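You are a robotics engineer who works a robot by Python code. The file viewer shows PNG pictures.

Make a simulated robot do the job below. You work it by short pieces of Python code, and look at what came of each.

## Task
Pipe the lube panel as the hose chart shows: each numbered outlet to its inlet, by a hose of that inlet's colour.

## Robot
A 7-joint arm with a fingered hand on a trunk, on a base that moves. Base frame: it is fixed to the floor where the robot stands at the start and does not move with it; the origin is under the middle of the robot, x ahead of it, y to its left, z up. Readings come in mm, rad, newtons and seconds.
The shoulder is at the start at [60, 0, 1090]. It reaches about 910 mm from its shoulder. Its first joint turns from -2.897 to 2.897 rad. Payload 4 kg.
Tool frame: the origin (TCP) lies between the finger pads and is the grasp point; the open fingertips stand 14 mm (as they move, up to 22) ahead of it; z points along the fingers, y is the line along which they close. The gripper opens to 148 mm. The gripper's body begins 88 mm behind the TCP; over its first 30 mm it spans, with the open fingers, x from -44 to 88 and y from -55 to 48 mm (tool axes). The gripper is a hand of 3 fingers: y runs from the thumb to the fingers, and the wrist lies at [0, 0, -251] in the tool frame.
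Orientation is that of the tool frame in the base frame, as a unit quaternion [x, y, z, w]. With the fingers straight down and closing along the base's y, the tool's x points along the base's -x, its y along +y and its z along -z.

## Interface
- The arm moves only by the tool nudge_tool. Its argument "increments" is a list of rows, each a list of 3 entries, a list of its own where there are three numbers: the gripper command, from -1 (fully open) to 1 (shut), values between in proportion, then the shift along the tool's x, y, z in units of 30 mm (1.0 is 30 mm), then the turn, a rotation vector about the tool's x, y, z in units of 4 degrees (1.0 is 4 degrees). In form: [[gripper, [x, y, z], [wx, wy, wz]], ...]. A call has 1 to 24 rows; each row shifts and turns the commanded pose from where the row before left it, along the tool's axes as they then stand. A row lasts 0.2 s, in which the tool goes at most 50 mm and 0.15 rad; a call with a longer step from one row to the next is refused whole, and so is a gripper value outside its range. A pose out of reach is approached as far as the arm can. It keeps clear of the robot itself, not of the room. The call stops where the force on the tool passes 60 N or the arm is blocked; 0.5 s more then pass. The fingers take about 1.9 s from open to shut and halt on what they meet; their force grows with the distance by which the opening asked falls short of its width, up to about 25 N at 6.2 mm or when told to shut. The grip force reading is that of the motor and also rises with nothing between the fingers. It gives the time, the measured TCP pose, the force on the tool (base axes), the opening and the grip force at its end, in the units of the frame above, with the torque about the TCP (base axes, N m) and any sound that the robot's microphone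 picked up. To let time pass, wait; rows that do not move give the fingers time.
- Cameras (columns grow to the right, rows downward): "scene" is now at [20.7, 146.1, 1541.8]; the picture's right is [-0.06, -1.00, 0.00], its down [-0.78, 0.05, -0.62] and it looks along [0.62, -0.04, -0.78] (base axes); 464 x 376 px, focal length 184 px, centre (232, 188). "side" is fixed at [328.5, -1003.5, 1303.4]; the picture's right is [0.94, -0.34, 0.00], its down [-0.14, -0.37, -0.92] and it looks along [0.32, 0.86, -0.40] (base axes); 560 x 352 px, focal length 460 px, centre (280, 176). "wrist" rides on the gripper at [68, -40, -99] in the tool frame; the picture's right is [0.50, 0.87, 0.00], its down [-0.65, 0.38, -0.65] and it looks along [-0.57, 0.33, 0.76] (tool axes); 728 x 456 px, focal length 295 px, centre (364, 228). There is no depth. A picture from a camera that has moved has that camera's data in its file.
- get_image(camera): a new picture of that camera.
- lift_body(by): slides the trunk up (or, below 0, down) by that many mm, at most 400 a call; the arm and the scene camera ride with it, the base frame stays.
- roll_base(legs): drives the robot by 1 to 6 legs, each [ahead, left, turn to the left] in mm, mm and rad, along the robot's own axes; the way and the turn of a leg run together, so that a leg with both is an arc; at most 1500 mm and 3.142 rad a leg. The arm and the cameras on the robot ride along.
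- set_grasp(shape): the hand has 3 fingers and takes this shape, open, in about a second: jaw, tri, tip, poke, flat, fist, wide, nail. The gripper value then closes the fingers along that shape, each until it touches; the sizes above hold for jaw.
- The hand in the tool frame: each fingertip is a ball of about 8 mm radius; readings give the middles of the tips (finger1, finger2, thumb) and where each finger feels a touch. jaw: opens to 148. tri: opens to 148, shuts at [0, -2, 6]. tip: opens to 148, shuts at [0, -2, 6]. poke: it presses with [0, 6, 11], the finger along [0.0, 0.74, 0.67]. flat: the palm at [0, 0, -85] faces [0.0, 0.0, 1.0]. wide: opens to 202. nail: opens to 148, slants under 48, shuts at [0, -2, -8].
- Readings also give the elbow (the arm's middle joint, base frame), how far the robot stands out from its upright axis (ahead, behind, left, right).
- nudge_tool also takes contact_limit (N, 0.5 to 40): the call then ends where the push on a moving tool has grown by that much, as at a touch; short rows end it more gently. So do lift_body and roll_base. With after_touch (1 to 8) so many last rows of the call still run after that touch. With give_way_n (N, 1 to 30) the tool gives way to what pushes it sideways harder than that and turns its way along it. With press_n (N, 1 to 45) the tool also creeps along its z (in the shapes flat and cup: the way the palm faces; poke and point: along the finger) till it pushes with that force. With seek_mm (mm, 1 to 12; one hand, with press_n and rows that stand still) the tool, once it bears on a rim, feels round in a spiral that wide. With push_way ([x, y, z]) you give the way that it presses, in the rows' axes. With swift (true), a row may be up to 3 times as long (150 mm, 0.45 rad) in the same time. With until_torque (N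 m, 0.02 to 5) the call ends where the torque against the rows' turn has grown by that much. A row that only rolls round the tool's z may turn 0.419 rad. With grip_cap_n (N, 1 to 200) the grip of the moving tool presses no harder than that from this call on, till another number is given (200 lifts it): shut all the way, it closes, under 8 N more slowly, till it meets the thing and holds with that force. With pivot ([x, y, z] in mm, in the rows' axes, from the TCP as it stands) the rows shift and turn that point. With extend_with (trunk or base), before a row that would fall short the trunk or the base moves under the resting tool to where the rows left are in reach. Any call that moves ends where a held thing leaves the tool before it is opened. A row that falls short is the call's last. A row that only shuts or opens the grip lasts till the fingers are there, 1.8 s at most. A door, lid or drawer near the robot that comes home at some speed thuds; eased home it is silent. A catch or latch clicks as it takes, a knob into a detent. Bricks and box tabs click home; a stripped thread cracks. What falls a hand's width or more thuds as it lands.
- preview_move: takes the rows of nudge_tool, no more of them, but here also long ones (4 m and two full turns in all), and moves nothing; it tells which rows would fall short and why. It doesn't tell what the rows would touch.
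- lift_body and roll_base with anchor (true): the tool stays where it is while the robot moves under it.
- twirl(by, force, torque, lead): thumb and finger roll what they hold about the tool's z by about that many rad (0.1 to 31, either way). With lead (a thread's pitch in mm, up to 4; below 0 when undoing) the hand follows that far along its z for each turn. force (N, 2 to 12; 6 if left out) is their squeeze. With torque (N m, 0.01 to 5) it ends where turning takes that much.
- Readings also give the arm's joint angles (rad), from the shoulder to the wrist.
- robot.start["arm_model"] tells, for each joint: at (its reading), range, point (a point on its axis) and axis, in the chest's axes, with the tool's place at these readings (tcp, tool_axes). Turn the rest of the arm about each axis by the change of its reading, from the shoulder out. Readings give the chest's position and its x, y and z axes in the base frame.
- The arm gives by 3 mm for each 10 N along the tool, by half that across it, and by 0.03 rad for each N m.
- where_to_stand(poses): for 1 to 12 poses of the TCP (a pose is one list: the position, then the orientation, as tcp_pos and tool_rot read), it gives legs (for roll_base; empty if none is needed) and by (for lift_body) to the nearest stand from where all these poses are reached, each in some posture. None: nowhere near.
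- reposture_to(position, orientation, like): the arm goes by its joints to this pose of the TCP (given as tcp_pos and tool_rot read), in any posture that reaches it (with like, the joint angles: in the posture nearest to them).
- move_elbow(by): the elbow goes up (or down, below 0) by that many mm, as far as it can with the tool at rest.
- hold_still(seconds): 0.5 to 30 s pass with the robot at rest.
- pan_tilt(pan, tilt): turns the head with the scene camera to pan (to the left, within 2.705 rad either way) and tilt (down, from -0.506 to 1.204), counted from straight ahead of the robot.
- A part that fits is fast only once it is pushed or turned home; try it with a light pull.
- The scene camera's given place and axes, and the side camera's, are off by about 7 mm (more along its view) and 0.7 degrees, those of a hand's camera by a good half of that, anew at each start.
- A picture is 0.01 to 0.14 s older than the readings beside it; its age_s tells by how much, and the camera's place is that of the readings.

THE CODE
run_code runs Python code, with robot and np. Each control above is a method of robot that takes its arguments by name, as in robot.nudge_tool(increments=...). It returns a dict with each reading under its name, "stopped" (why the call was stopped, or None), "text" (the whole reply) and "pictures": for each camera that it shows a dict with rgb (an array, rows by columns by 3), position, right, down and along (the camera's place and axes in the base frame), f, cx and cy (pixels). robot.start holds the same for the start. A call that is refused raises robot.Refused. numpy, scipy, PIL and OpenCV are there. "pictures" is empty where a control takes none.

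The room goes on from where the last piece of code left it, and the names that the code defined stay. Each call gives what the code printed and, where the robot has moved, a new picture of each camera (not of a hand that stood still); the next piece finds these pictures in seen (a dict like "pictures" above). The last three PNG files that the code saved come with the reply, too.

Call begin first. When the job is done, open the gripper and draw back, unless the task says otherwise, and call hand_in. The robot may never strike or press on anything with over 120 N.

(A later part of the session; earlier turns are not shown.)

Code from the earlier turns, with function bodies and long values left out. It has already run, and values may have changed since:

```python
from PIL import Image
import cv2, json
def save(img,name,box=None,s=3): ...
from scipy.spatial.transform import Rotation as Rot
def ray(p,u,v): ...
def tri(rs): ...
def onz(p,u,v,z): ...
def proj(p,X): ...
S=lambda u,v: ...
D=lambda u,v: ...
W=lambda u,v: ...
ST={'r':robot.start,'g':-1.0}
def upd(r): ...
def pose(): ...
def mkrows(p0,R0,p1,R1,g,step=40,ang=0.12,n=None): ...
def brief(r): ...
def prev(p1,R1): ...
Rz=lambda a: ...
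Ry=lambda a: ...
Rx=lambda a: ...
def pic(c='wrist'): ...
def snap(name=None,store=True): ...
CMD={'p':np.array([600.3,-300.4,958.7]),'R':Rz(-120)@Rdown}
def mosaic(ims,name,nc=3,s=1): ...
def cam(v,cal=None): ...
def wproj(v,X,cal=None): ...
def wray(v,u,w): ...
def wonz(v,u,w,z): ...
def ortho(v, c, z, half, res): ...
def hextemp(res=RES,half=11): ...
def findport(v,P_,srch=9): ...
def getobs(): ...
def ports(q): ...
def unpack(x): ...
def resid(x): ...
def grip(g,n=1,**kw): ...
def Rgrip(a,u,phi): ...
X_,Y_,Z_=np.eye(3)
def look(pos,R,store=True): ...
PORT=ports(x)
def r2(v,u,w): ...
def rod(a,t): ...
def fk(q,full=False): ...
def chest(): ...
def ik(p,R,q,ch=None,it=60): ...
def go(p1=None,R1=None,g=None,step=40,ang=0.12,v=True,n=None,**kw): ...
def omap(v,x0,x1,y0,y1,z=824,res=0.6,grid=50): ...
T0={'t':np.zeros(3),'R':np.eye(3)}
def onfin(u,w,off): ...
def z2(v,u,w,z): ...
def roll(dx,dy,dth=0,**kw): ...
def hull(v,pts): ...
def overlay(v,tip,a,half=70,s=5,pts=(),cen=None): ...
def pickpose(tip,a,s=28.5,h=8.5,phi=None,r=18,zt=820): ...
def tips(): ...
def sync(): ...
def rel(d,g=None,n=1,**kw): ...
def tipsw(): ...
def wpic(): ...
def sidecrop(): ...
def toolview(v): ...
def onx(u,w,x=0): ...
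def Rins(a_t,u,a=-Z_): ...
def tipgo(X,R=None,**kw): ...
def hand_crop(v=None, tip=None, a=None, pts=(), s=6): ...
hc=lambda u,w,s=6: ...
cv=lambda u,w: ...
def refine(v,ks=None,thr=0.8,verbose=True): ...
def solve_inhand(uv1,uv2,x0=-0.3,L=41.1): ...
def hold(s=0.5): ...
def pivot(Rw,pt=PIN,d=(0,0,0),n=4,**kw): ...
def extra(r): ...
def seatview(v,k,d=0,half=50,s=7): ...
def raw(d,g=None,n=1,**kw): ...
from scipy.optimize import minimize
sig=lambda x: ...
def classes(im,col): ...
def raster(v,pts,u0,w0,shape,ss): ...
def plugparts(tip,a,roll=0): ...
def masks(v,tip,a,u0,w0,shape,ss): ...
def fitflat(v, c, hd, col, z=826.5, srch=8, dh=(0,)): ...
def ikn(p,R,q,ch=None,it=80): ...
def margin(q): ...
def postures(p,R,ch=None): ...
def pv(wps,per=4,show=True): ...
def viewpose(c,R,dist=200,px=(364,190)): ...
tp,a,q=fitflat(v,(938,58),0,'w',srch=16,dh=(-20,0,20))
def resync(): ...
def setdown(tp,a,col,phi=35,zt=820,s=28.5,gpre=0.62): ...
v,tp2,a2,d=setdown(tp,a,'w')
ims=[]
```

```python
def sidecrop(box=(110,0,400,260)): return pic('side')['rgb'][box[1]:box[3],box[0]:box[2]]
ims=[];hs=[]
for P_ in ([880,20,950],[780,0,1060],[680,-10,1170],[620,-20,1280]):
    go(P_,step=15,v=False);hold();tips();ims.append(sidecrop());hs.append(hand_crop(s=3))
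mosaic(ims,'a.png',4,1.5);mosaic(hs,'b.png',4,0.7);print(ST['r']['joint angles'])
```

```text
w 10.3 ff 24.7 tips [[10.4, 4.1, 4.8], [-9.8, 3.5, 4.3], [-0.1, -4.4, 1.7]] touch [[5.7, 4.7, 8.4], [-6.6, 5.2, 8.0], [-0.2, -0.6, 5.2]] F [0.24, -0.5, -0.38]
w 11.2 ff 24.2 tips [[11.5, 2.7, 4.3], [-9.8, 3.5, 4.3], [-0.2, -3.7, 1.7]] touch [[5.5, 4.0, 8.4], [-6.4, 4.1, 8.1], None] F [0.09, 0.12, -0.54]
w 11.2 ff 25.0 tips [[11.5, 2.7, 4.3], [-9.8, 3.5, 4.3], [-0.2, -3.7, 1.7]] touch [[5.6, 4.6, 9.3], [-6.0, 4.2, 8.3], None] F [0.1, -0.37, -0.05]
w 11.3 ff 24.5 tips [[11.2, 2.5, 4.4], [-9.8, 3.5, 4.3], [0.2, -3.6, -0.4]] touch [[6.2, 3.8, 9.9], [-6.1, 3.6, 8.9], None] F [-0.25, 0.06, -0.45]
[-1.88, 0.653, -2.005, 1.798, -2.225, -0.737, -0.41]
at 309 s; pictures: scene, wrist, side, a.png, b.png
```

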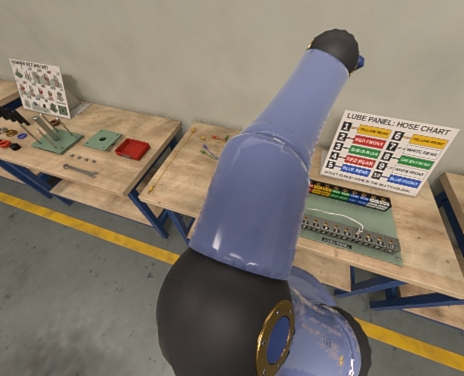

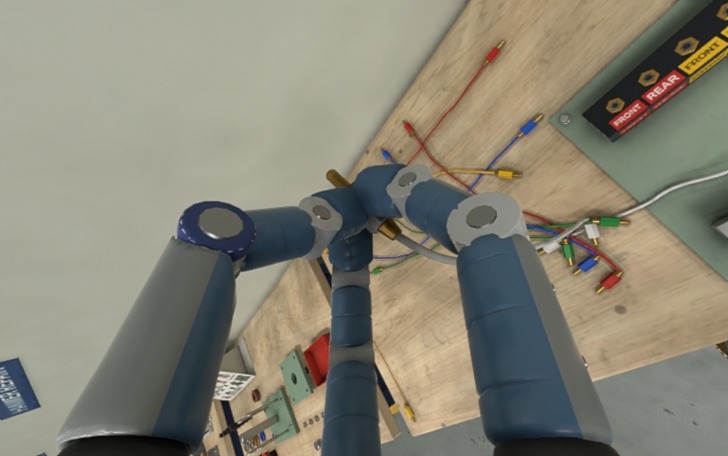

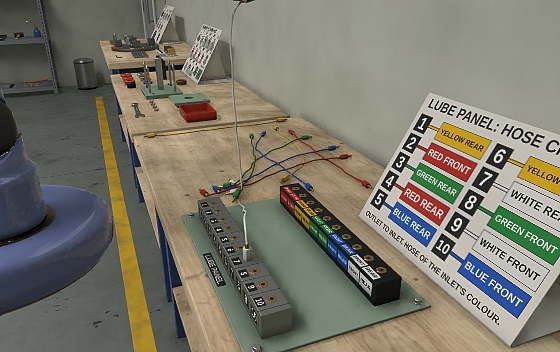

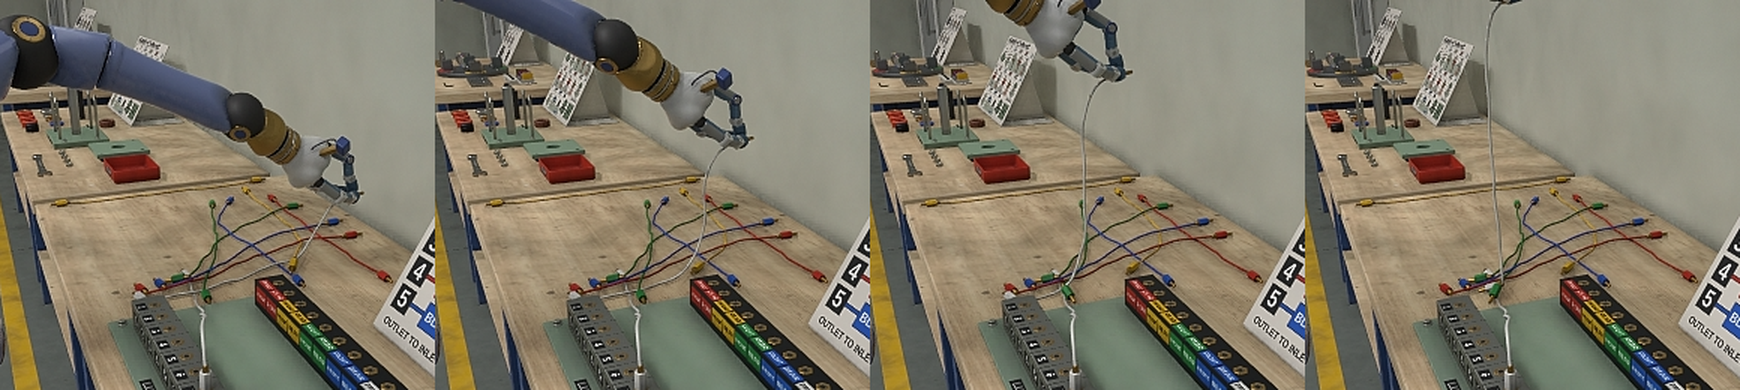

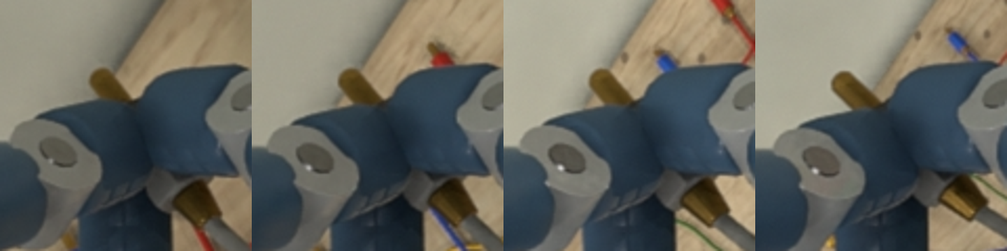

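```python
go([630,-20,1360],step=15,v=False);tips();ims=[sidecrop((110,0,480,352))]
roll(-25,-200);tips()
r=pv([([640,-420,1360],CMD['R']),([650,-600,1360],CMD['R']),([730,-660,1300],CMD['R']),([600,-540,1050],CMD['R'])],per=3)
ims.append(sidecrop((110,0,480,352)));mosaic(ims,'a.png',2,1.5);print(ST['r']['joint angles'])
```

```text
w 11.2 ff 25.1 tips [[10.6, 1.3, 4.1], [-9.7, 3.5, 3.8], [-0.2, -2.5, 0.8]] touch [[7.0, 2.4, 9.9], [-5.5, 5.2, 9.3], None] F [-0.1, -0.3, 0.6]
rolled [37.1, -399.8, 0.003] [39.5, -399.0, 1092.5] None ['touch: [[6.9, 3.5, 10.1], [-4.5, 5.0, 8.9], [0.4, 0.1, 4.8]]']
w 11.2 ff 25.1 tips [[10.6, 1.3, 4.1], [-9.7, 3.5, 3.8], [-0.5, -1.2, -0.1]] touch [[6.9, 3.5, 10.1], [-4.5, 5.0, 8.9], [0.4, 0.1, 4.8]] F [-0.4, 0.2, 0.0]
PV: every row is in reach
fingertips at the last pose, as now bent (base frame): [[603.0, -551.0, 1047.0], [600.0, -530.0, 1045.0], [600.0, -540.0, 1051.0]]
[-1.738, 0.606, -1.998, 1.496, -2.321, -0.949, -0.291]
at 317 s; pictures: scene, wrist, side, a.png
```

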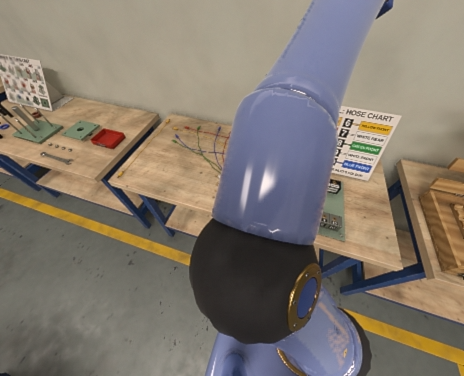

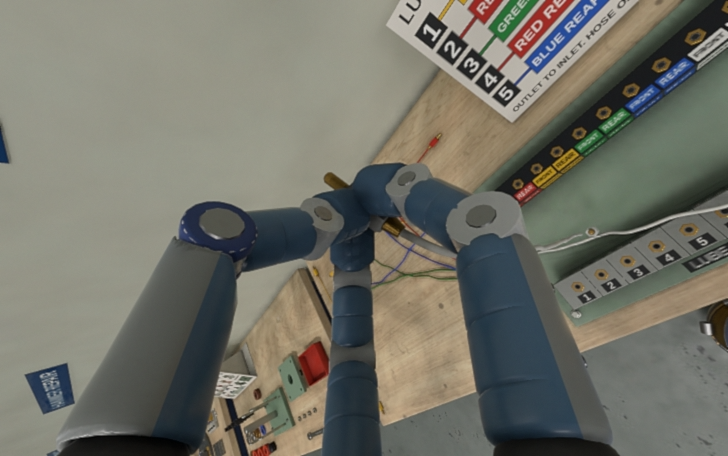

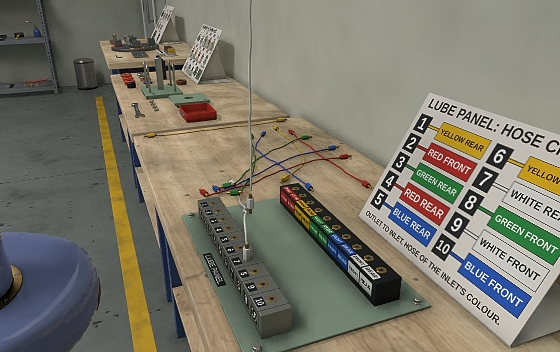

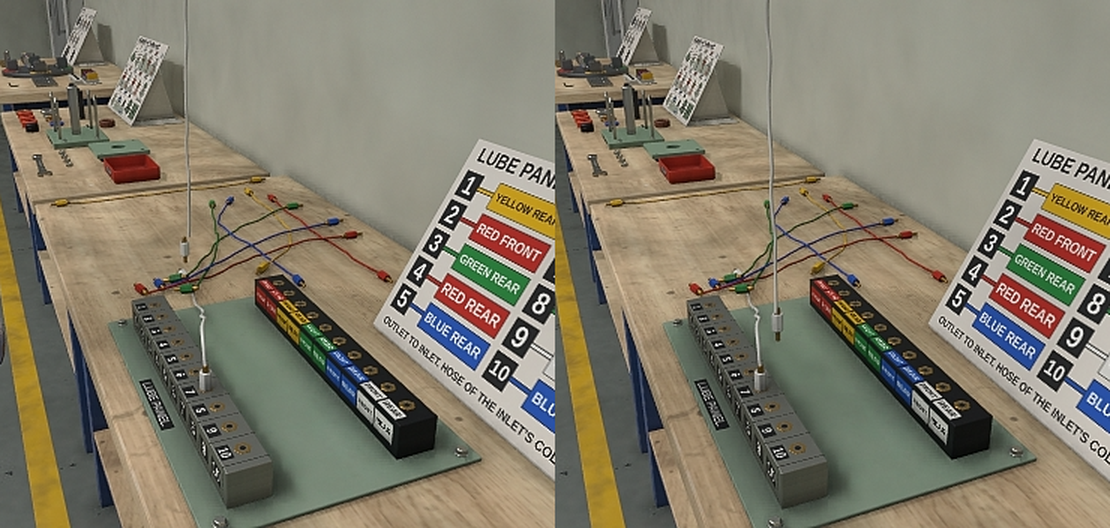

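```python
go([630,-420,1365],step=25,v=False);go([660,-600,1365],step=20,v=False);go([725,-665,1320],step=12,v=False);hold(1.0)
ims=[sidecrop((150,92,560,352))]
go([725,-665,1292],step=8,v=False)
go([690,-625,1240],step=8,v=False);go([600,-525,1120],step=15,v=False);tips()
ims.append(sidecrop((150,92,560,352)));mosaic(ims,'a.png',2,1.5);print(ST['r']['joint angles'])
```

```text
w 10.9 ff 24.7 tips [[10.6, 1.3, 4.1], [-9.8, 4.1, 3.9], [-0.2, -0.8, -1.7]] touch [[7.1, 3.7, 10.3], [-5.5, 4.7, 8.8], [0.5, -0.5, 5.5]] F [-0.4, 0.2, -0.9]
[-0.565, 0.068, -1.065, 2.168, -1.669, -0.517, -1.78]
at 338 s; pictures: scene, wrist, side, a.png
```

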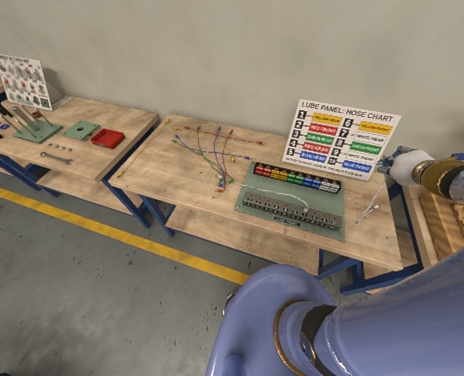

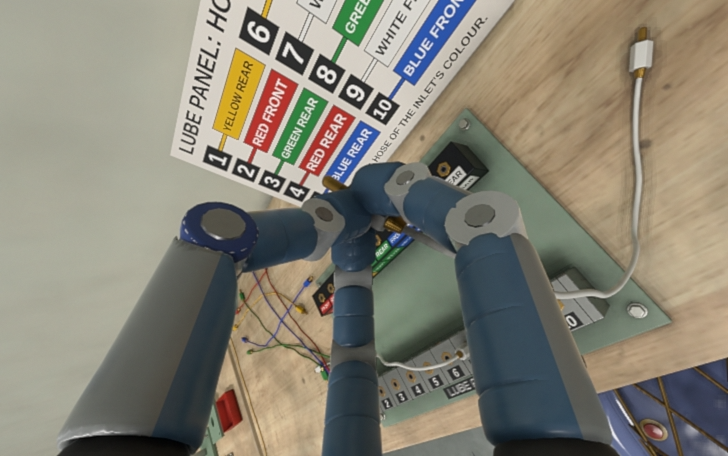

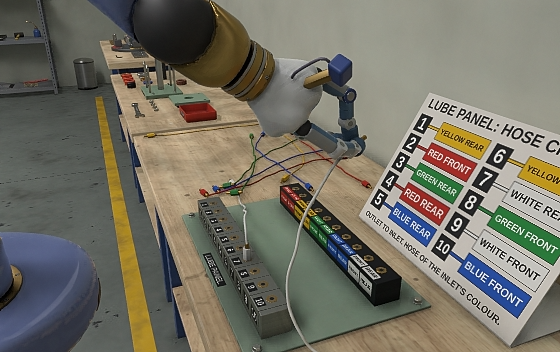

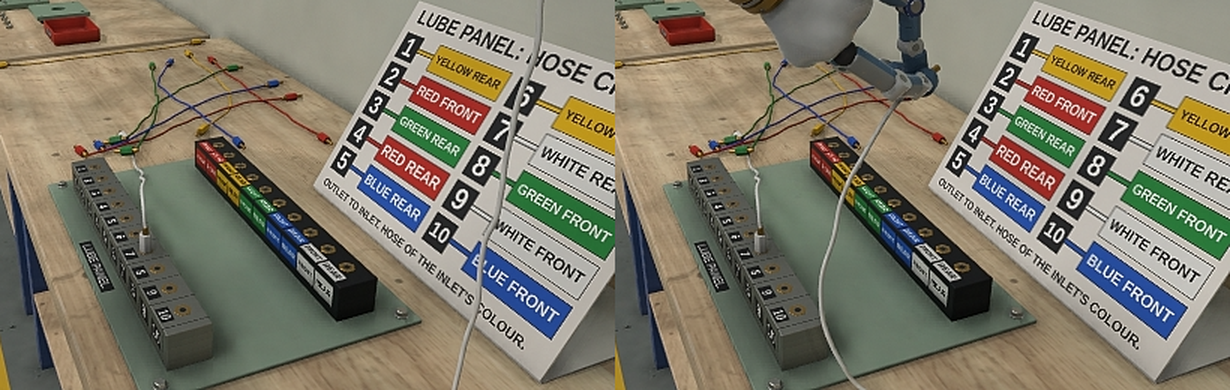

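```python
Rp=CMD['R'].copy()
go([580,-660,980],step=15,v=False);go([580,-670,862],step=10,v=False)
r=go([580,-670,830],step=2,contact_limit=3);hold();tips();im0=hand_crop(s=3)
grip(0.62,3);tips();im1=hand_crop(s=3);sync()
p0,R0=pose();c=p0+R0@np.array([0,3,10]);v=wpic()
tp,a,q=fitflat(v,c[:2],5,'w',srch=8,dh=(-20,0,20))
mosaic([im0,im1,cv2.resize(overlay(v,tp,a,half=60,s=3),(360,360))],'a.png',3,1)
```

```text
t 347.6 p [578.3, -671.3, 839.8] F [-0.4, 0.4, 0.0] w 11.1 ff 24.9 stop stopped in row 14: the force on the tool changed by as much as was asked; the commanded pose now lies on the row's line, as far along as the tool got
   err [-1.7 -1.3  9.8] [-0.07 -0.08 -0.04]
   >> touch: [[7.4, 2.7, 10.1], [-5.0, 4.1, 8.9], [0.1, -0.6, 5.1]]
   >> stopped in row 14: the force on the tool changed by as much as was asked; the commanded pose now lies on the row's line, as far along as the tool got
w 11.1 ff 25.0 tips [[11.9, -0.4, 4.3], [-9.8, 4.1, 3.9], [-0.2, -0.8, -1.7]] touch [[7.3, 1.7, 9.8], [-5.3, 4.6, 9.1], [0.8, 0.3, 3.6]] F [-0.01, -0.09, 0.09]
w 27.9 ff 0.1 tips [[19.1, 11.9, 5.9], [-20.0, 11.0, 6.4], [0.3, -21.9, 5.9]] touch [None, [-22.5, 18.7, 10.9], None] F [0.05, -0.16, 0.56]
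fit w centre [ 581.4  -673.77] hd 19.6 q 0.30
at 350 s; pictures: scene, wrist, side, a.png
```

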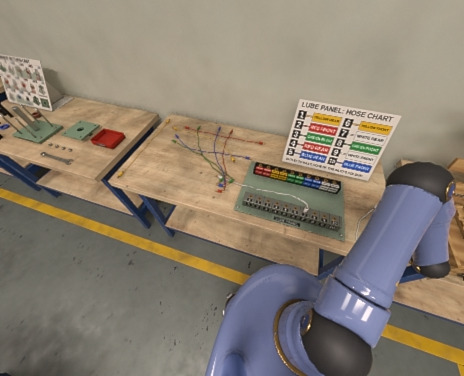

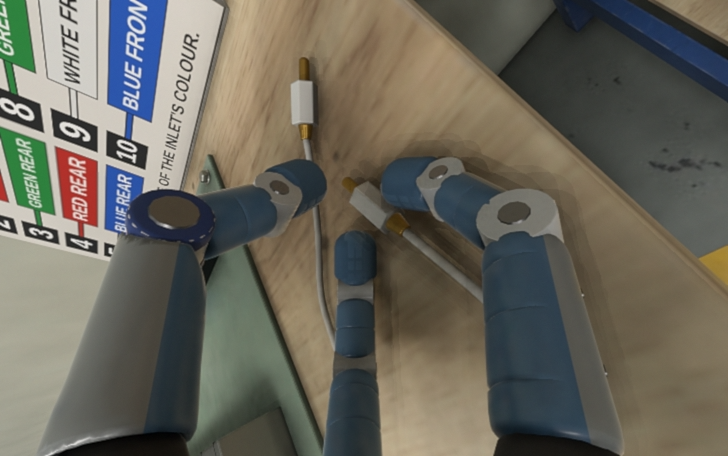

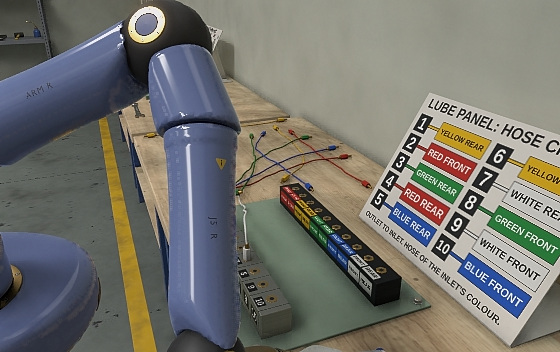

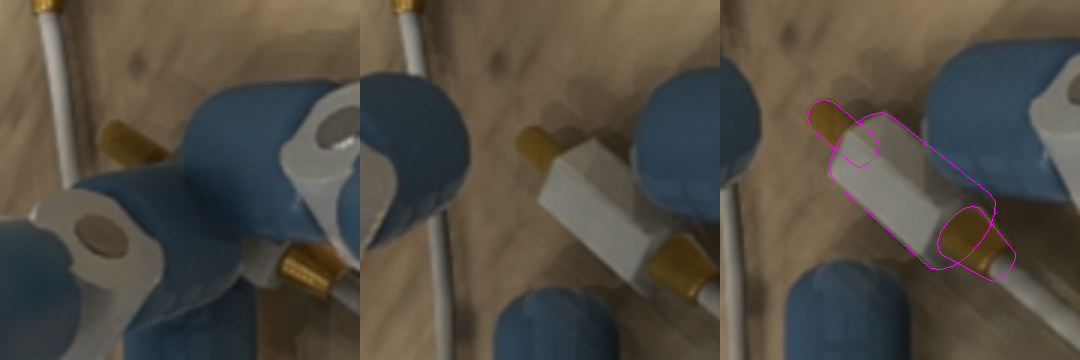

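```python
def fitin(v=None,col='w',x0=None,verbose=True,vs=None):
    vs=vs or [v or wpic()];ss=4;u0,w0,n=300,145,125
    Bs=[];Cs=[]
    for v in vs:
        im=np.array(Image.fromarray(v['rgb']).crop((u0,w0,u0+n,w0+n)).resize((n*ss,)*2,Image.BICUBIC))
        B_,C_,(H,S_,V)=classes(im,col);Bs.append(B_);Cs.append(C_)
    B_=np.min(Bs,0);C_=np.min(Cs,0)
    fing=sig((14-np.abs(H-207))/2)*sig((S_-0.22)/0.04)
    fing=cv2.dilate(cv2.morphologyEx(fing,cv2.MORPH_OPEN,np.ones((9,9))),np.ones((5,5)))
    B_=(B_-0.5)*(1-fing);C_=(C_-0.5)*(1-fing)
    def mk(x):
        ph,yw=np.radians(x[3]*2),np.radians(x[4]*2);a=np.array([np.sin(yw),-np.sin(ph)*np.cos(yw),np.cos(ph)*np.cos(yw)]);return np.array(x[:3])+27*a,a
    k=(295/135*ss)**2
    def f(x):
        br,cl=masks(T0,*mk(x),u0,w0,B_.shape,ss)
        return -((br*B_).sum()+(0.3 if col!='y' else 1)*(cl*C_).sum())/k*2+(x[0]/0.6)**2+(x[4]/3)**2
    if x0 is None: c0=sorted([(f([0,y,z,ph/2,0]),0,y,z,ph/2,0) for y in (2,5,8) for z in (5,8,11) for ph in (25,35,45,55,65,75)])[:2];c0=[c[1:] for c in c0]
    else: c0=[x0]
    best=None
    for x in c0:
        for rep in range(2):
            r=minimize(f,x,method='Nelder-Mead',options=dict(initial_simplex=np.array(x)+np.vstack([np.zeros(5),1.2*np.eye(5)]),xatol=0.05,fatol=0.02));x=r.x
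        if best is None or r.fun<best.fun:best=r
    tip,a=mk(best.x)
    if verbose:print('inhand mid',best.x[:3],'phi %.1f yaw %.1f'%(best.x[3]*2,best.x[4]*2),'tip',tip,'score %.0f'%-best.fun)
    return tip,a,best.x
def closeon(d,cap=8):
    raw([0,0,2]);raw(d);raw([0,0,-2.0]);hold()
    for g,dz,c in ((0.70,-1.3,4),(0.76,-1.2,4),(0.82,-1.2,4),(0.87,-1.2,4),(1,-1.5,4),(1,-0.8,cap)):
        raw([0,0,dz],g=g,n=2,grip_cap_n=c);grip(g,2)
    grip(1,2);tips();print('   z',tipsw()[:,2])
raw([0,0,25],n=2)
v,tp2,a2,d=setdown(tp,a,'w');closeon(d)
ims=[];LOG=[]
for dz in (0,10,30,40):
    if dz: raw([0,0,dz],n=3);hold()
    tips();v=wpic();LOG.append(v);tip_t,a_t,xin=fitin(v);ims.append(hand_crop(v,tip_t,a_t,s=3))
mosaic(ims,'a.png',4,1)
```

```text
fit w centre [ 583.   -673.56] hd 20.2 q 0.27
t 356.1 p [578.4, -675.1, 840.6] F [1.3, 0.2, 3.3] w 27.3 ff 0.1 stop stopped in row 8: the force on the tool changed by as much as was asked; the commanded pose now lies on the row's line, as far along as the tool got
   err [0.87 0.05 5.29] [ 0.12 -0.21 -0.01]
   >> touch: [[22.3, 16.9, 11.5], [-22.0, 16.8, 11.0], -]
   >> stopped in row 8: the force on the tool changed by as much as was asked; the commanded pose now lies on the row's line, as far along as the tool got
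w 27.2 ff 0.0 tips [[18.8, 9.5, 5.9], [-19.5, 10.6, 6.6], [0.3, -21.9, 5.9]] touch [[22.3, 17.4, 10.4], [-21.9, 17.9, 10.3], None] F [0.26, 0.37, 2.68]
finger z [829.81 828.55]
dz -0.6509662838200256
fit w centre [ 582.31 -673.16] hd 20.2 q 0.30
correction [0.16 0.42 0.  ] along/lat 0.29514842260180235 0.3370607238211131 dh 0.5193545359347939
w 17.5 ff 7.8 tips [[13.6, 2.7, 3.2], [-12.1, 2.7, 3.2], [0.7, -9.0, 1.5]] touch [[7.3, 5.0, 4.4], [-6.7, 5.3, 5.1], [0.2, -3.6, 6.8]] F [0.34, 0.04, 2.16]
   z [830.05 830.07 840.64]
w 17.5 ff 7.8 tips [[13.6, 2.7, 3.2], [-12.1, 2.7, 3.2], [0.7, -9.0, 1.5]] touch [[7.3, 5.0, 4.4], [-6.7, 5.3, 5.1], [0.2, -3.6, 6.8]] F [0.34, 0.04, 2.16]
inhand mid [-0.3   4.23  7.23] phi 35.5 yaw 0.1 tip [ -0.25 -11.45  29.2 ] score 47
w 17.3 ff 8.2 tips [[10.5, 2.3, 3.0], [-11.0, 3.2, 3.9], [0.7, -9.0, 1.5]] touch [[6.0, 4.8, 6.6], [-5.9, 5.1, 7.4], None] F [-0.19, 0.04, -0.1]
inhand mid [-0.36  6.51  8.24] phi 36.7 yaw 0.3 tip [-0.2  -9.61 29.9 ] score 63
w 17.3 ff 7.7 tips [[10.5, 2.3, 3.0], [-11.0, 3.2, 3.9], [0.7, -9.0, 1.5]] touch [[6.6, 4.6, 6.3], [-6.0, 5.0, 8.1], None] F [-0.03, -0.02, -0.26]
inhand mid [-0.51  6.6   8.48] phi 37.7 yaw 0.2 tip [-0.43 -9.91 29.84] score 53
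w 17.3 ff 8.3 tips [[10.5, 2.3, 3.0], [-11.0, 3.2, 3.9], [0.7, -9.0, 1.5]] touch [[6.5, 4.9, 6.9], [-5.6, 5.6, 6.4], None] F [0.08, 0.19, -0.39]
inhand mid [-0.61  6.68  8.72] phi 38.1 yaw 0.3 tip [-0.49 -9.98 29.96] score 51
at 395 s; pictures: scene, wrist, side, a.png
```

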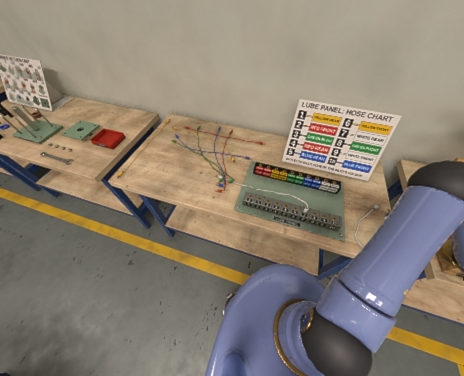

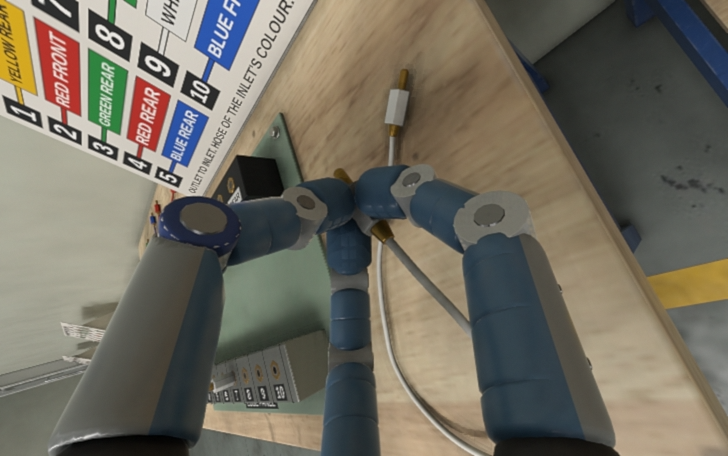

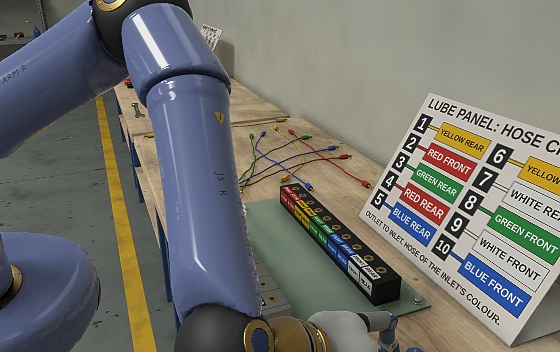

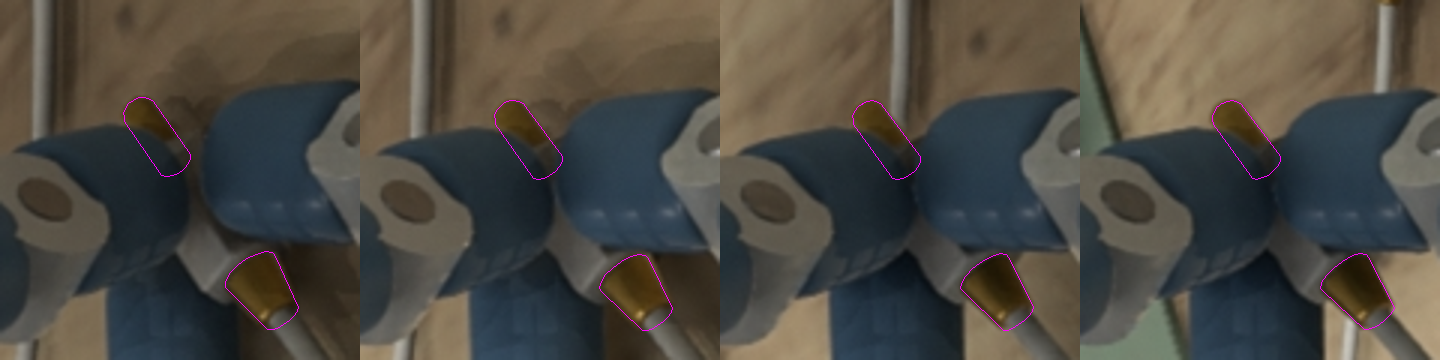

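```python
def Rv(hd): return Rgrip(-Z_,[np.cos(np.radians(hd)),np.sin(np.radians(hd)),0],0)   # tool vertical, thumb towards heading hd
def U(hd): return np.array([np.cos(np.radians(hd)),np.sin(np.radians(hd)),0])
print(ST['r']['joint angles'])
wps=[([560,-640,1000],Rv(20)),([540,-580,1000],Rv(-100)),([520,-500,1000],Rv(-225))]
R=Rins(a_t,U(135));wps.append((PORT[8]+[0,0,40]-R@tip_t,R));wps.append((PORT[8]+[0,0,-10]-R@tip_t,R))
r=pv(wps)
```

```text
[0.274, 0.955, -0.81, 1.876, -1.281, -1.4, -2.433]
PV: every row is in reach
fingertips at the last pose, as now bent (base frame): [[512.0, -429.0, 889.0], [497.0, -445.0, 889.0], [497.0, -430.0, 882.0]]
at 397 s; pictures: scene, wrist, side
```

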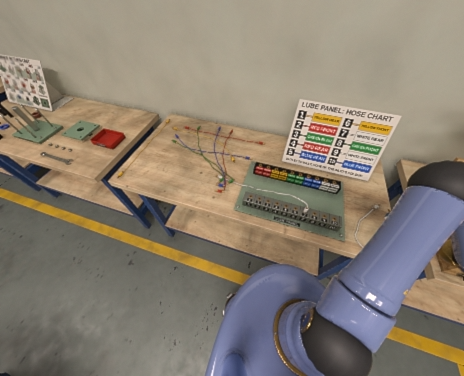

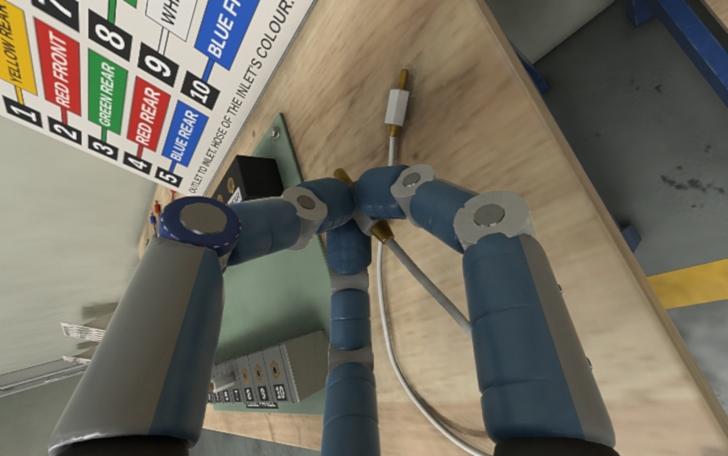

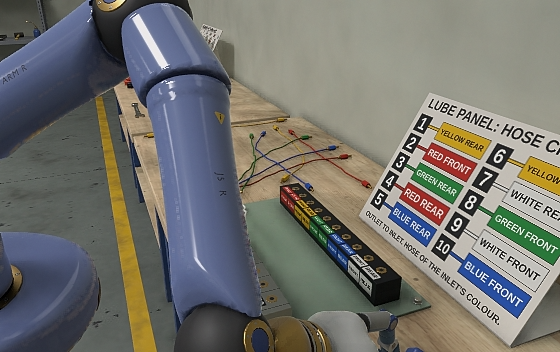

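```python
for P_,R_ in wps[:4]:
    r=go(P_,R_,v=False,ang=0.14)
    if r['bad']:break
hold();tips();v=wpic();tip_t,a_t,xin=fitin(v);print(ST['r']['joint angles'])
save(hand_crop(v,tip_t,a_t,s=4),'a.png',None,1)
```

```text
w 17.3 ff 8.3 tips [[10.5, 2.3, 3.0], [-11.0, 3.2, 3.9], [0.7, -9.0, 1.5]] touch [[6.3, 4.1, 7.2], [-4.7, 5.5, 7.0], None] F [-0.18, 0.04, -0.41]
inhand mid [-0.45  6.48  9.56] phi 51.5 yaw -2.0 tip [ -1.39 -14.64  26.35] score 21
[-1.374, 1.749, -1.794, 2.407, -1.471, -1.203, 2.902]
at 413 s; pictures: scene, wrist, side, a.png
```

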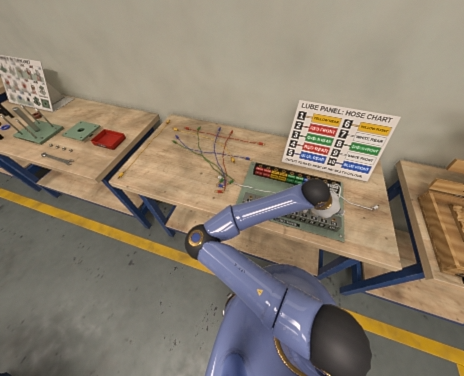

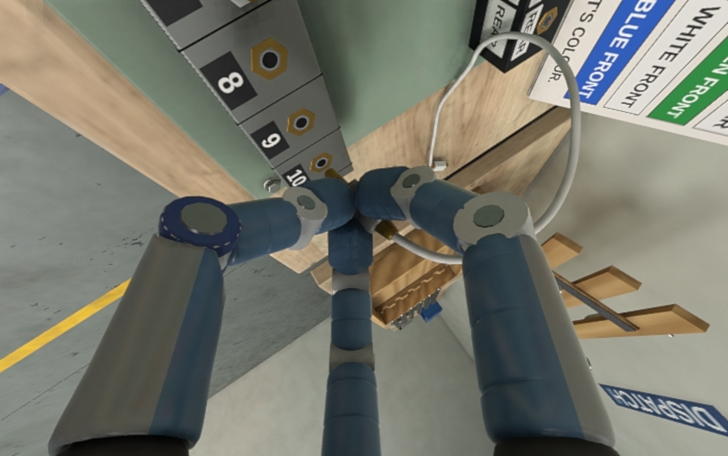

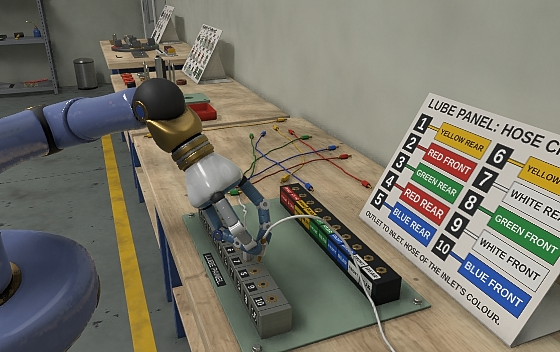

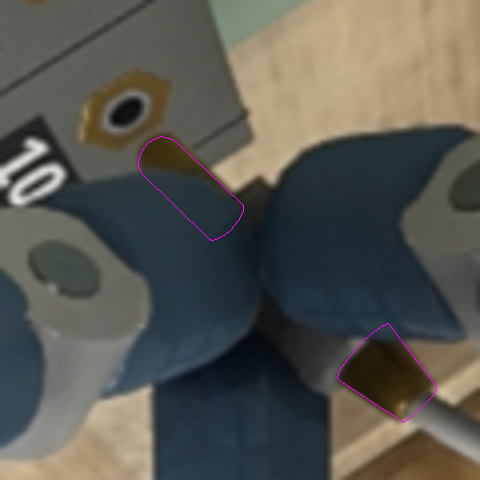

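```python
R=Rins(a_t,U(135))
r=tipgo(PORT[8]+[0,0,7],R,v=False,step=12);resync();ims=[]
for i in range(3):
    v=refine(wpic());tip_t,a_t,xin=fitin(v,x0=xin);print('  tip-port',v['t']+v['R']@tip_t-PORT[8],'axis',v['R']@a_t,ST['r']['time']);ims.append(hand_crop(v,tip_t,a_t,[PORT[8]],s=4));hold(2)
mosaic(ims,'a.png',3,1);print(ST['r']['joint angles'])
```

```text
refine [7, 8] [ 0.46  0.82  0.06 -0.17 -0.04  0.08] res 0.08893197575770274
inhand mid [-0.26  6.34  8.87] phi 53.3 yaw -1.1 tip [ -0.76 -15.31  25.  ] score 36
  tip-port [0.12 2.67 7.62] axis [-0.01  0.03 -1.  ] 416.6
refine [7, 8] [ 0.55  0.84  0.04 -0.15 -0.04  0.05] res 0.07722490483632782
inhand mid [-0.29  6.36  8.95] phi 53.4 yaw -1.1 tip [ -0.79 -15.3   25.06] score 35
  tip-port [0.12 2.63 7.57] axis [-0.01  0.03 -1.  ] 420.7
refine [7, 8] [ 0.55  0.86  0.09 -0.18 -0.05  0.08] res 0.0942047127064143
inhand mid [-0.3   6.39  8.97] phi 53.4 yaw -1.1 tip [ -0.81 -15.28  25.08] score 35
  tip-port [0.14 2.62 7.63] axis [-0.01  0.03 -1.  ] 424.9
[-1.581, 1.777, -1.522, 2.524, -1.178, -0.836, 2.889]
at 429 s; pictures: scene, wrist, side, a.png
```

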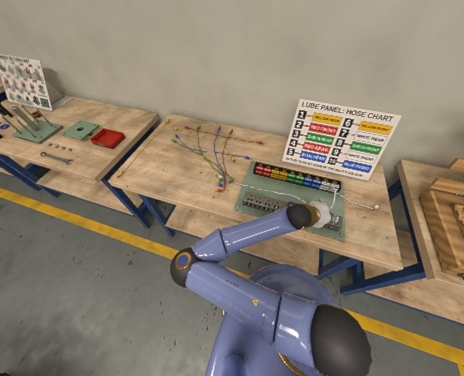

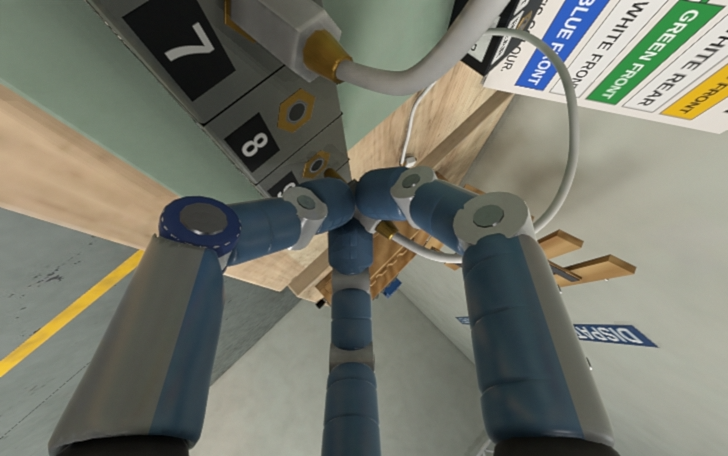

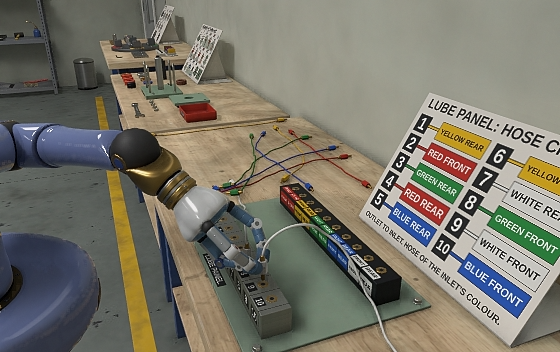

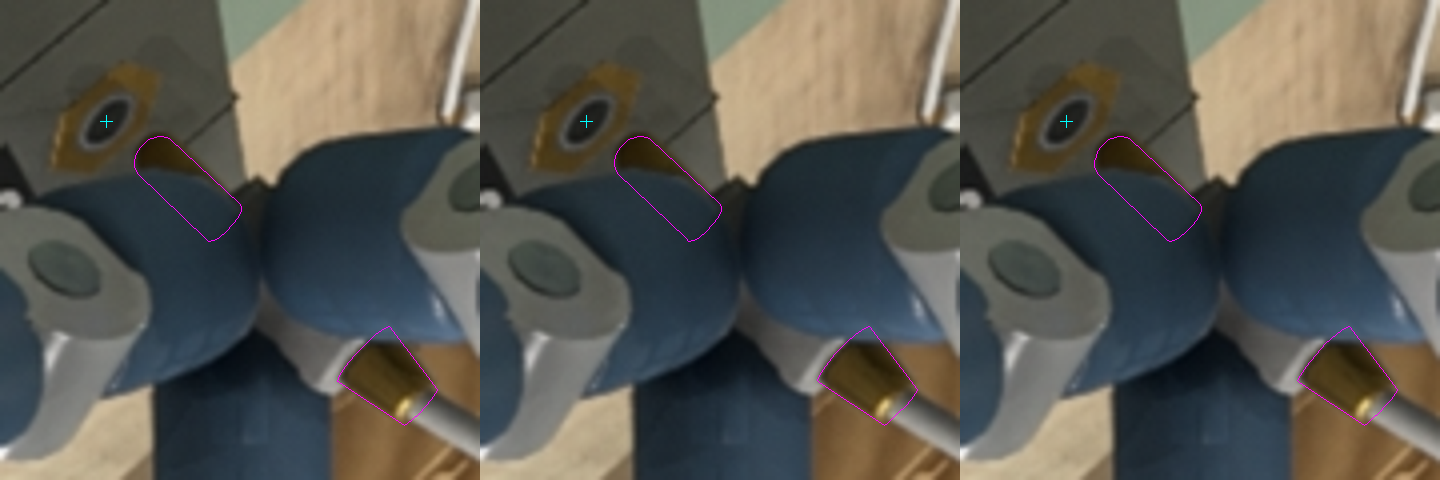

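```python
def mf(s=0.5): return np.array(hold(s)['mean force'])
e=v['t']+v['R']@tip_t-PORT[8];raw([-e[0],-e[1],-(e[2]-2.5)],n=2);h=2.5;ims=[]
for i in range(8):
    F=mf();print('h %.1f'%h,F,pose()[0]);ims.append(hand_crop(None,tip_t,a_t,s=3))
    if F[2]>2.5:break
    raw([0,0,-1]);h-=1
mosaic(ims,'a.png',4,1)
```

```text
h 2.5 [-0.12 -0.37 -0.39] [ 499.6 -437.3  899.7]
h 1.5 [-0.18  0.07 -0.25] [ 500.6 -438.   898.9]
h 0.5 [ 0.09  0.28 -0.33] [ 499.7 -436.4  898.2]
h -0.5 [0.13 0.15 0.32] [ 499.4 -436.5  897.4]
h -1.5 [ 0.37 -0.41  0.25] [ 500.1 -436.8  895.3]
h -2.5 [0.41 0.11 0.92] [ 500.5 -437.5  896.1]
h -3.5 [0.1  0.33 1.33] [ 499.2 -436.6  893.7]
h -4.5 [ 0.27 -0.21  2.46] [ 498.6 -436.2  892.3]
at 452 s; pictures: scene, wrist, side, a.png
```

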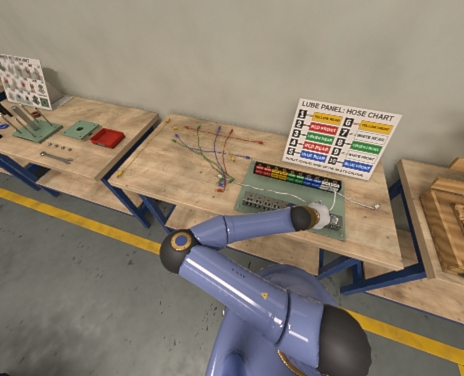

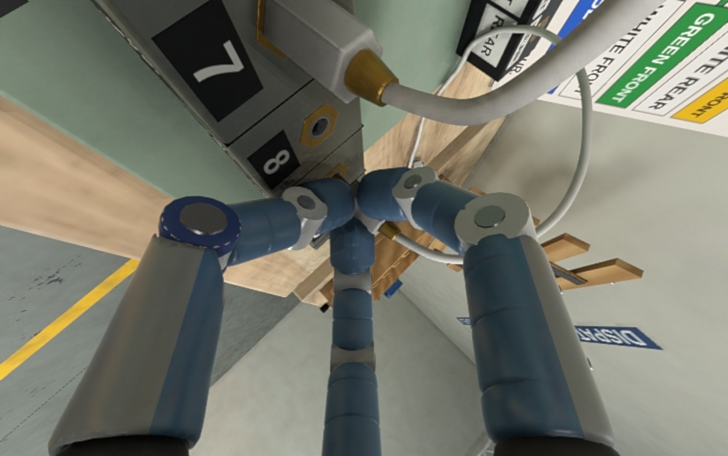

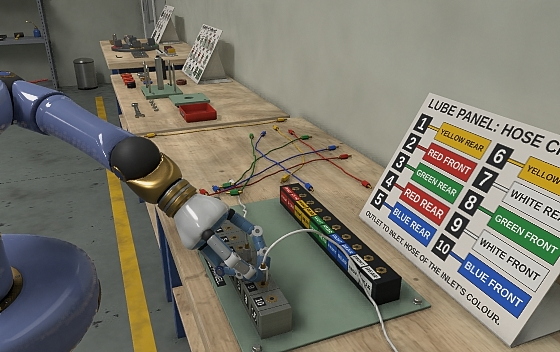

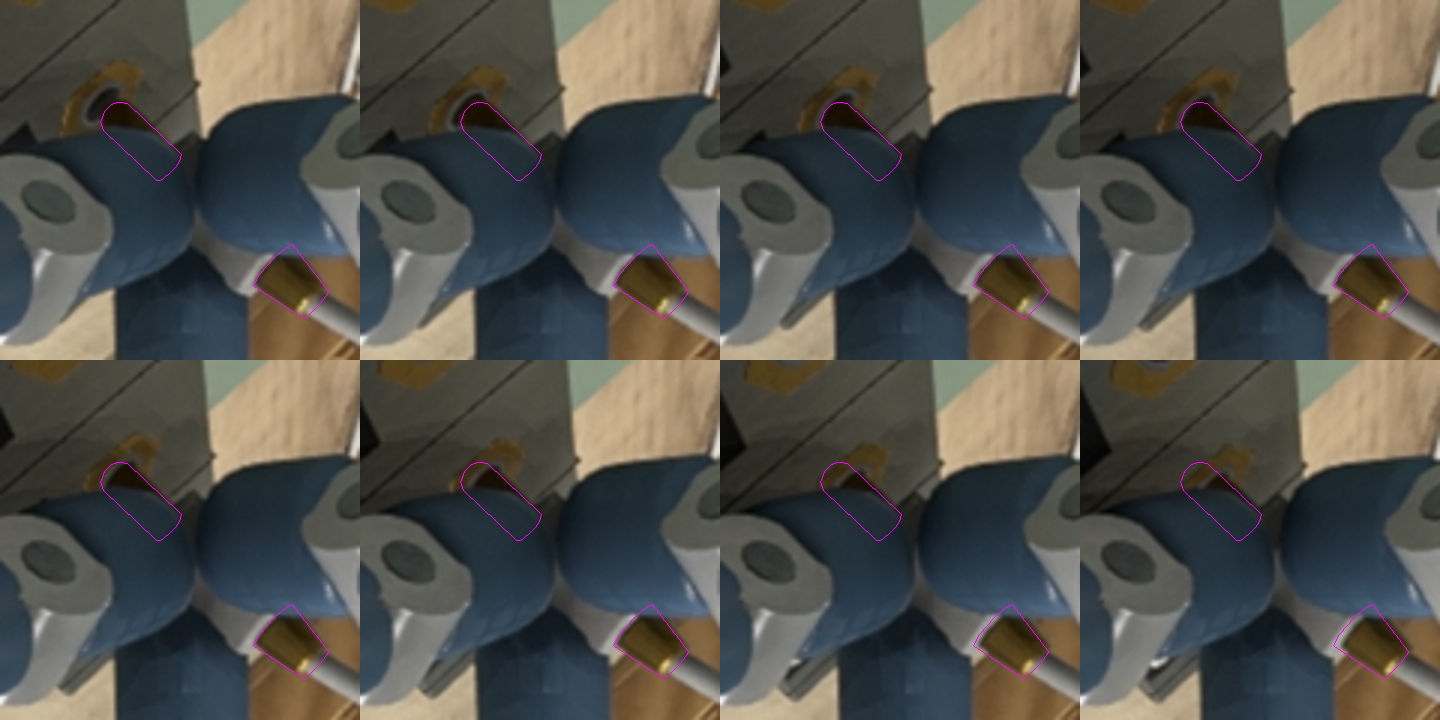

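```python
grip(1,2,grip_cap_n=14);ims=[]
for i in range(6):
    r=raw([0,0,-1.5]);h-=1.5;F=mf();print('h %.1f'%h,F,pose()[0],ST['r'].get('touch'),extra(r));ims.append(hand_crop(None,tip_t,a_t,s=2))
    if F[2]>6:break
mosaic(ims,'a.png',6,1)
```

```text
h -7.0 [-0.07 -0.02  2.71] [ 500.1 -437.7  890.9] [[6.0, 5.6, 8.1], [-4.7, 4.7, 7.7], None] []
h -8.5 [ 0.76 -0.22  4.1 ] [ 500.1 -436.8  890.6] [[5.3, 5.6, 7.8], [-5.1, 4.3, 7.9], None] []
h -10.0 [0.64 0.32 5.87] [ 500.  -436.2  889.4] [[6.8, 4.9, 8.2], [-5.3, 5.1, 8.2], None] []
h -11.5 [ 1.15 -0.23  2.86] [ 498.7 -435.7  888.4] [[6.0, 4.1, 8.1], [-5.2, 5.2, 8.1], None] ['stopped in row 1: the held thing left the tool; the commanded pose is now the measured one']
h -13.0 [ 0.63 -0.08  6.54] [ 498.5 -435.5  888. ] [[6.2, 4.7, 8.0], [-5.0, 5.0, 8.5], None] []
at 460 s; pictures: scene, wrist, side, a.png
```

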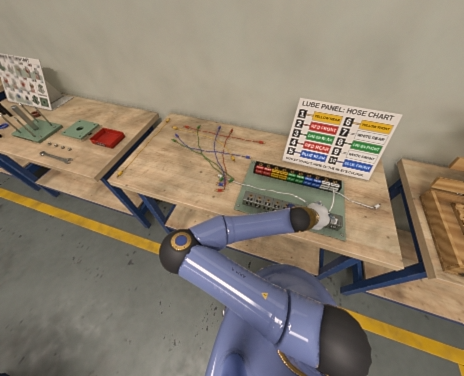

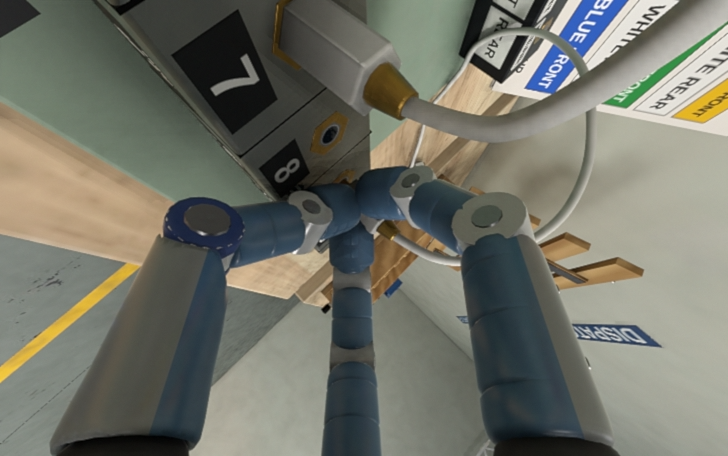

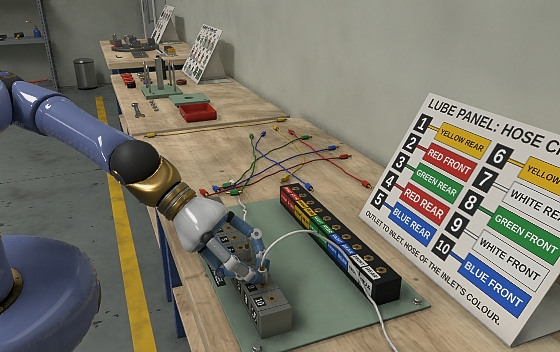

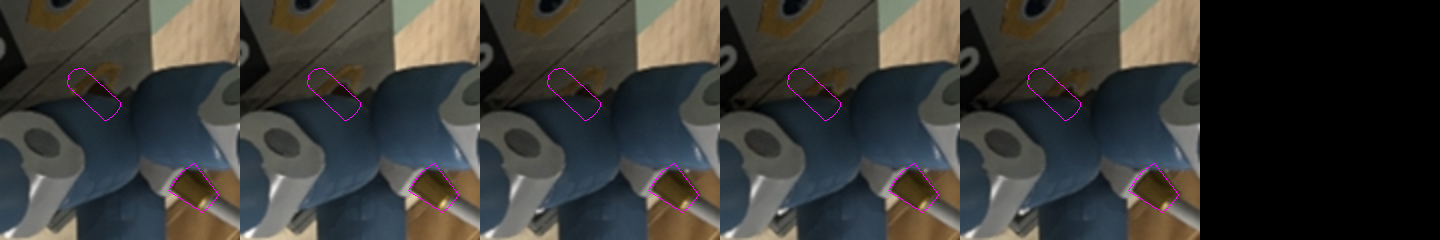

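```python
SEATED={6:'w'}
def release_up(k,uh,g=0.64):
    raw([0,0,2.0]);grip(g,3);hold();sync()
    p0,R0=CMD['p'].copy(),CMD['R'].copy();R1=Rv(uh)
    Rm=Rot.from_matrix(R0@Rot.from_rotvec(0.5*Rot.from_matrix(R0.T@R1).as_rotvec()).as_matrix()).as_matrix()
    go(p0+[0,0,6],R0,v=False,n=1)
    go(PORT[k]+U(uh)*7+[0,0,36],Rm,v=False,ang=0.1);r=go(PORT[k]+[0,0,42],R1,v=False,ang=0.1);resync()
    return r
def pushhome(k,pull=True):
    v=refine(wpic());e=v['t']-PORT[k];ims=[seatview(v,k,4,half=45,s=4)]
    raw([-e[0],-e[1],32-e[2]],n=2);hold();grip(1,4,grip_cap_n=25);tips();snap_=False;z0=pose()[0][2]
    for i in range(12):
        r=raw([0,0,-1.5]);tx=extra(r);F=mf();tx+=extra(ST['r'])
        snap_=snap_ or any('snap' in t for t in tx);print('  push',F,round(pose()[0][2]-z0,1),tx)
        if F[2]>20 or (snap_ and F[2]>16):break
    for i in range(12):
        raw([0,0,2.0]);F=mf()
        if F[2]<(-2.5 if pull else 1):break
    print('  pull',F,round(pose()[0][2]-z0,1))
    raw([0,0,-1.5]);grip(0.66,3);hold();sync();v=refine(wpic());ims.append(seatview(v,k,0,half=45,s=4))
    print('SNAP' if snap_ else 'NO SNAP');return snap_,ims
release_up(8,122)
ok,ims=pushhome(8);mosaic(ims,'a.png',2,1)
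```

```text
t 464.8 p [504.4, -435.9, 900.8] F [-1.1, 0.6, 0.5] w 27.1 ff 0.0 stop None
   err [-0.11  1.37 -5.5 ] [-0.17  0.39  0.48]
refine [7, 9] [ 0.96 -0.04  0.15  0.16 -0.06  1.03] res 0.20711605081669407
w 7.8 ff 25.3 tips [[10.9, 6.7, 5.8], [-10.7, 4.5, 5.5], [-0.2, -11.4, 4.8]] touch [[4.9, 4.9, 5.3], [-7.4, 1.8, 5.9], [2.2, -5.5, 5.3]] F [0.04, -0.21, 0.07]
  push [-0.02 -0.56  2.79] -0.8 []
  push [ 0.04 -0.86  5.61] -1.0 []
  push [-0.04 -0.44  7.79] -1.6 []
  push [-0.04 -0.28  9.67] -2.0 []
  push [-0.61  0.16 12.02] -2.0 []
  push [0.17 0.42 9.53] -4.4 []
  push [-0.08  0.14  9.65] -5.4 ['heard: snap']
  push [-0.29  0.3  12.47] -5.7 []
  push [ 0.9   0.36 15.13] -7.0 []
  push [ 0.78  0.36 18.12] -7.2 []
  pull [-0.74 -0.65 -3.17] -4.8
refine [7, 9] [ 0.64 -0.22  0.17 -0.13 -0.04 -0.26] res 0.04862376333312569
SNAP
at 489 s; pictures: scene, wrist, side, a.png
```

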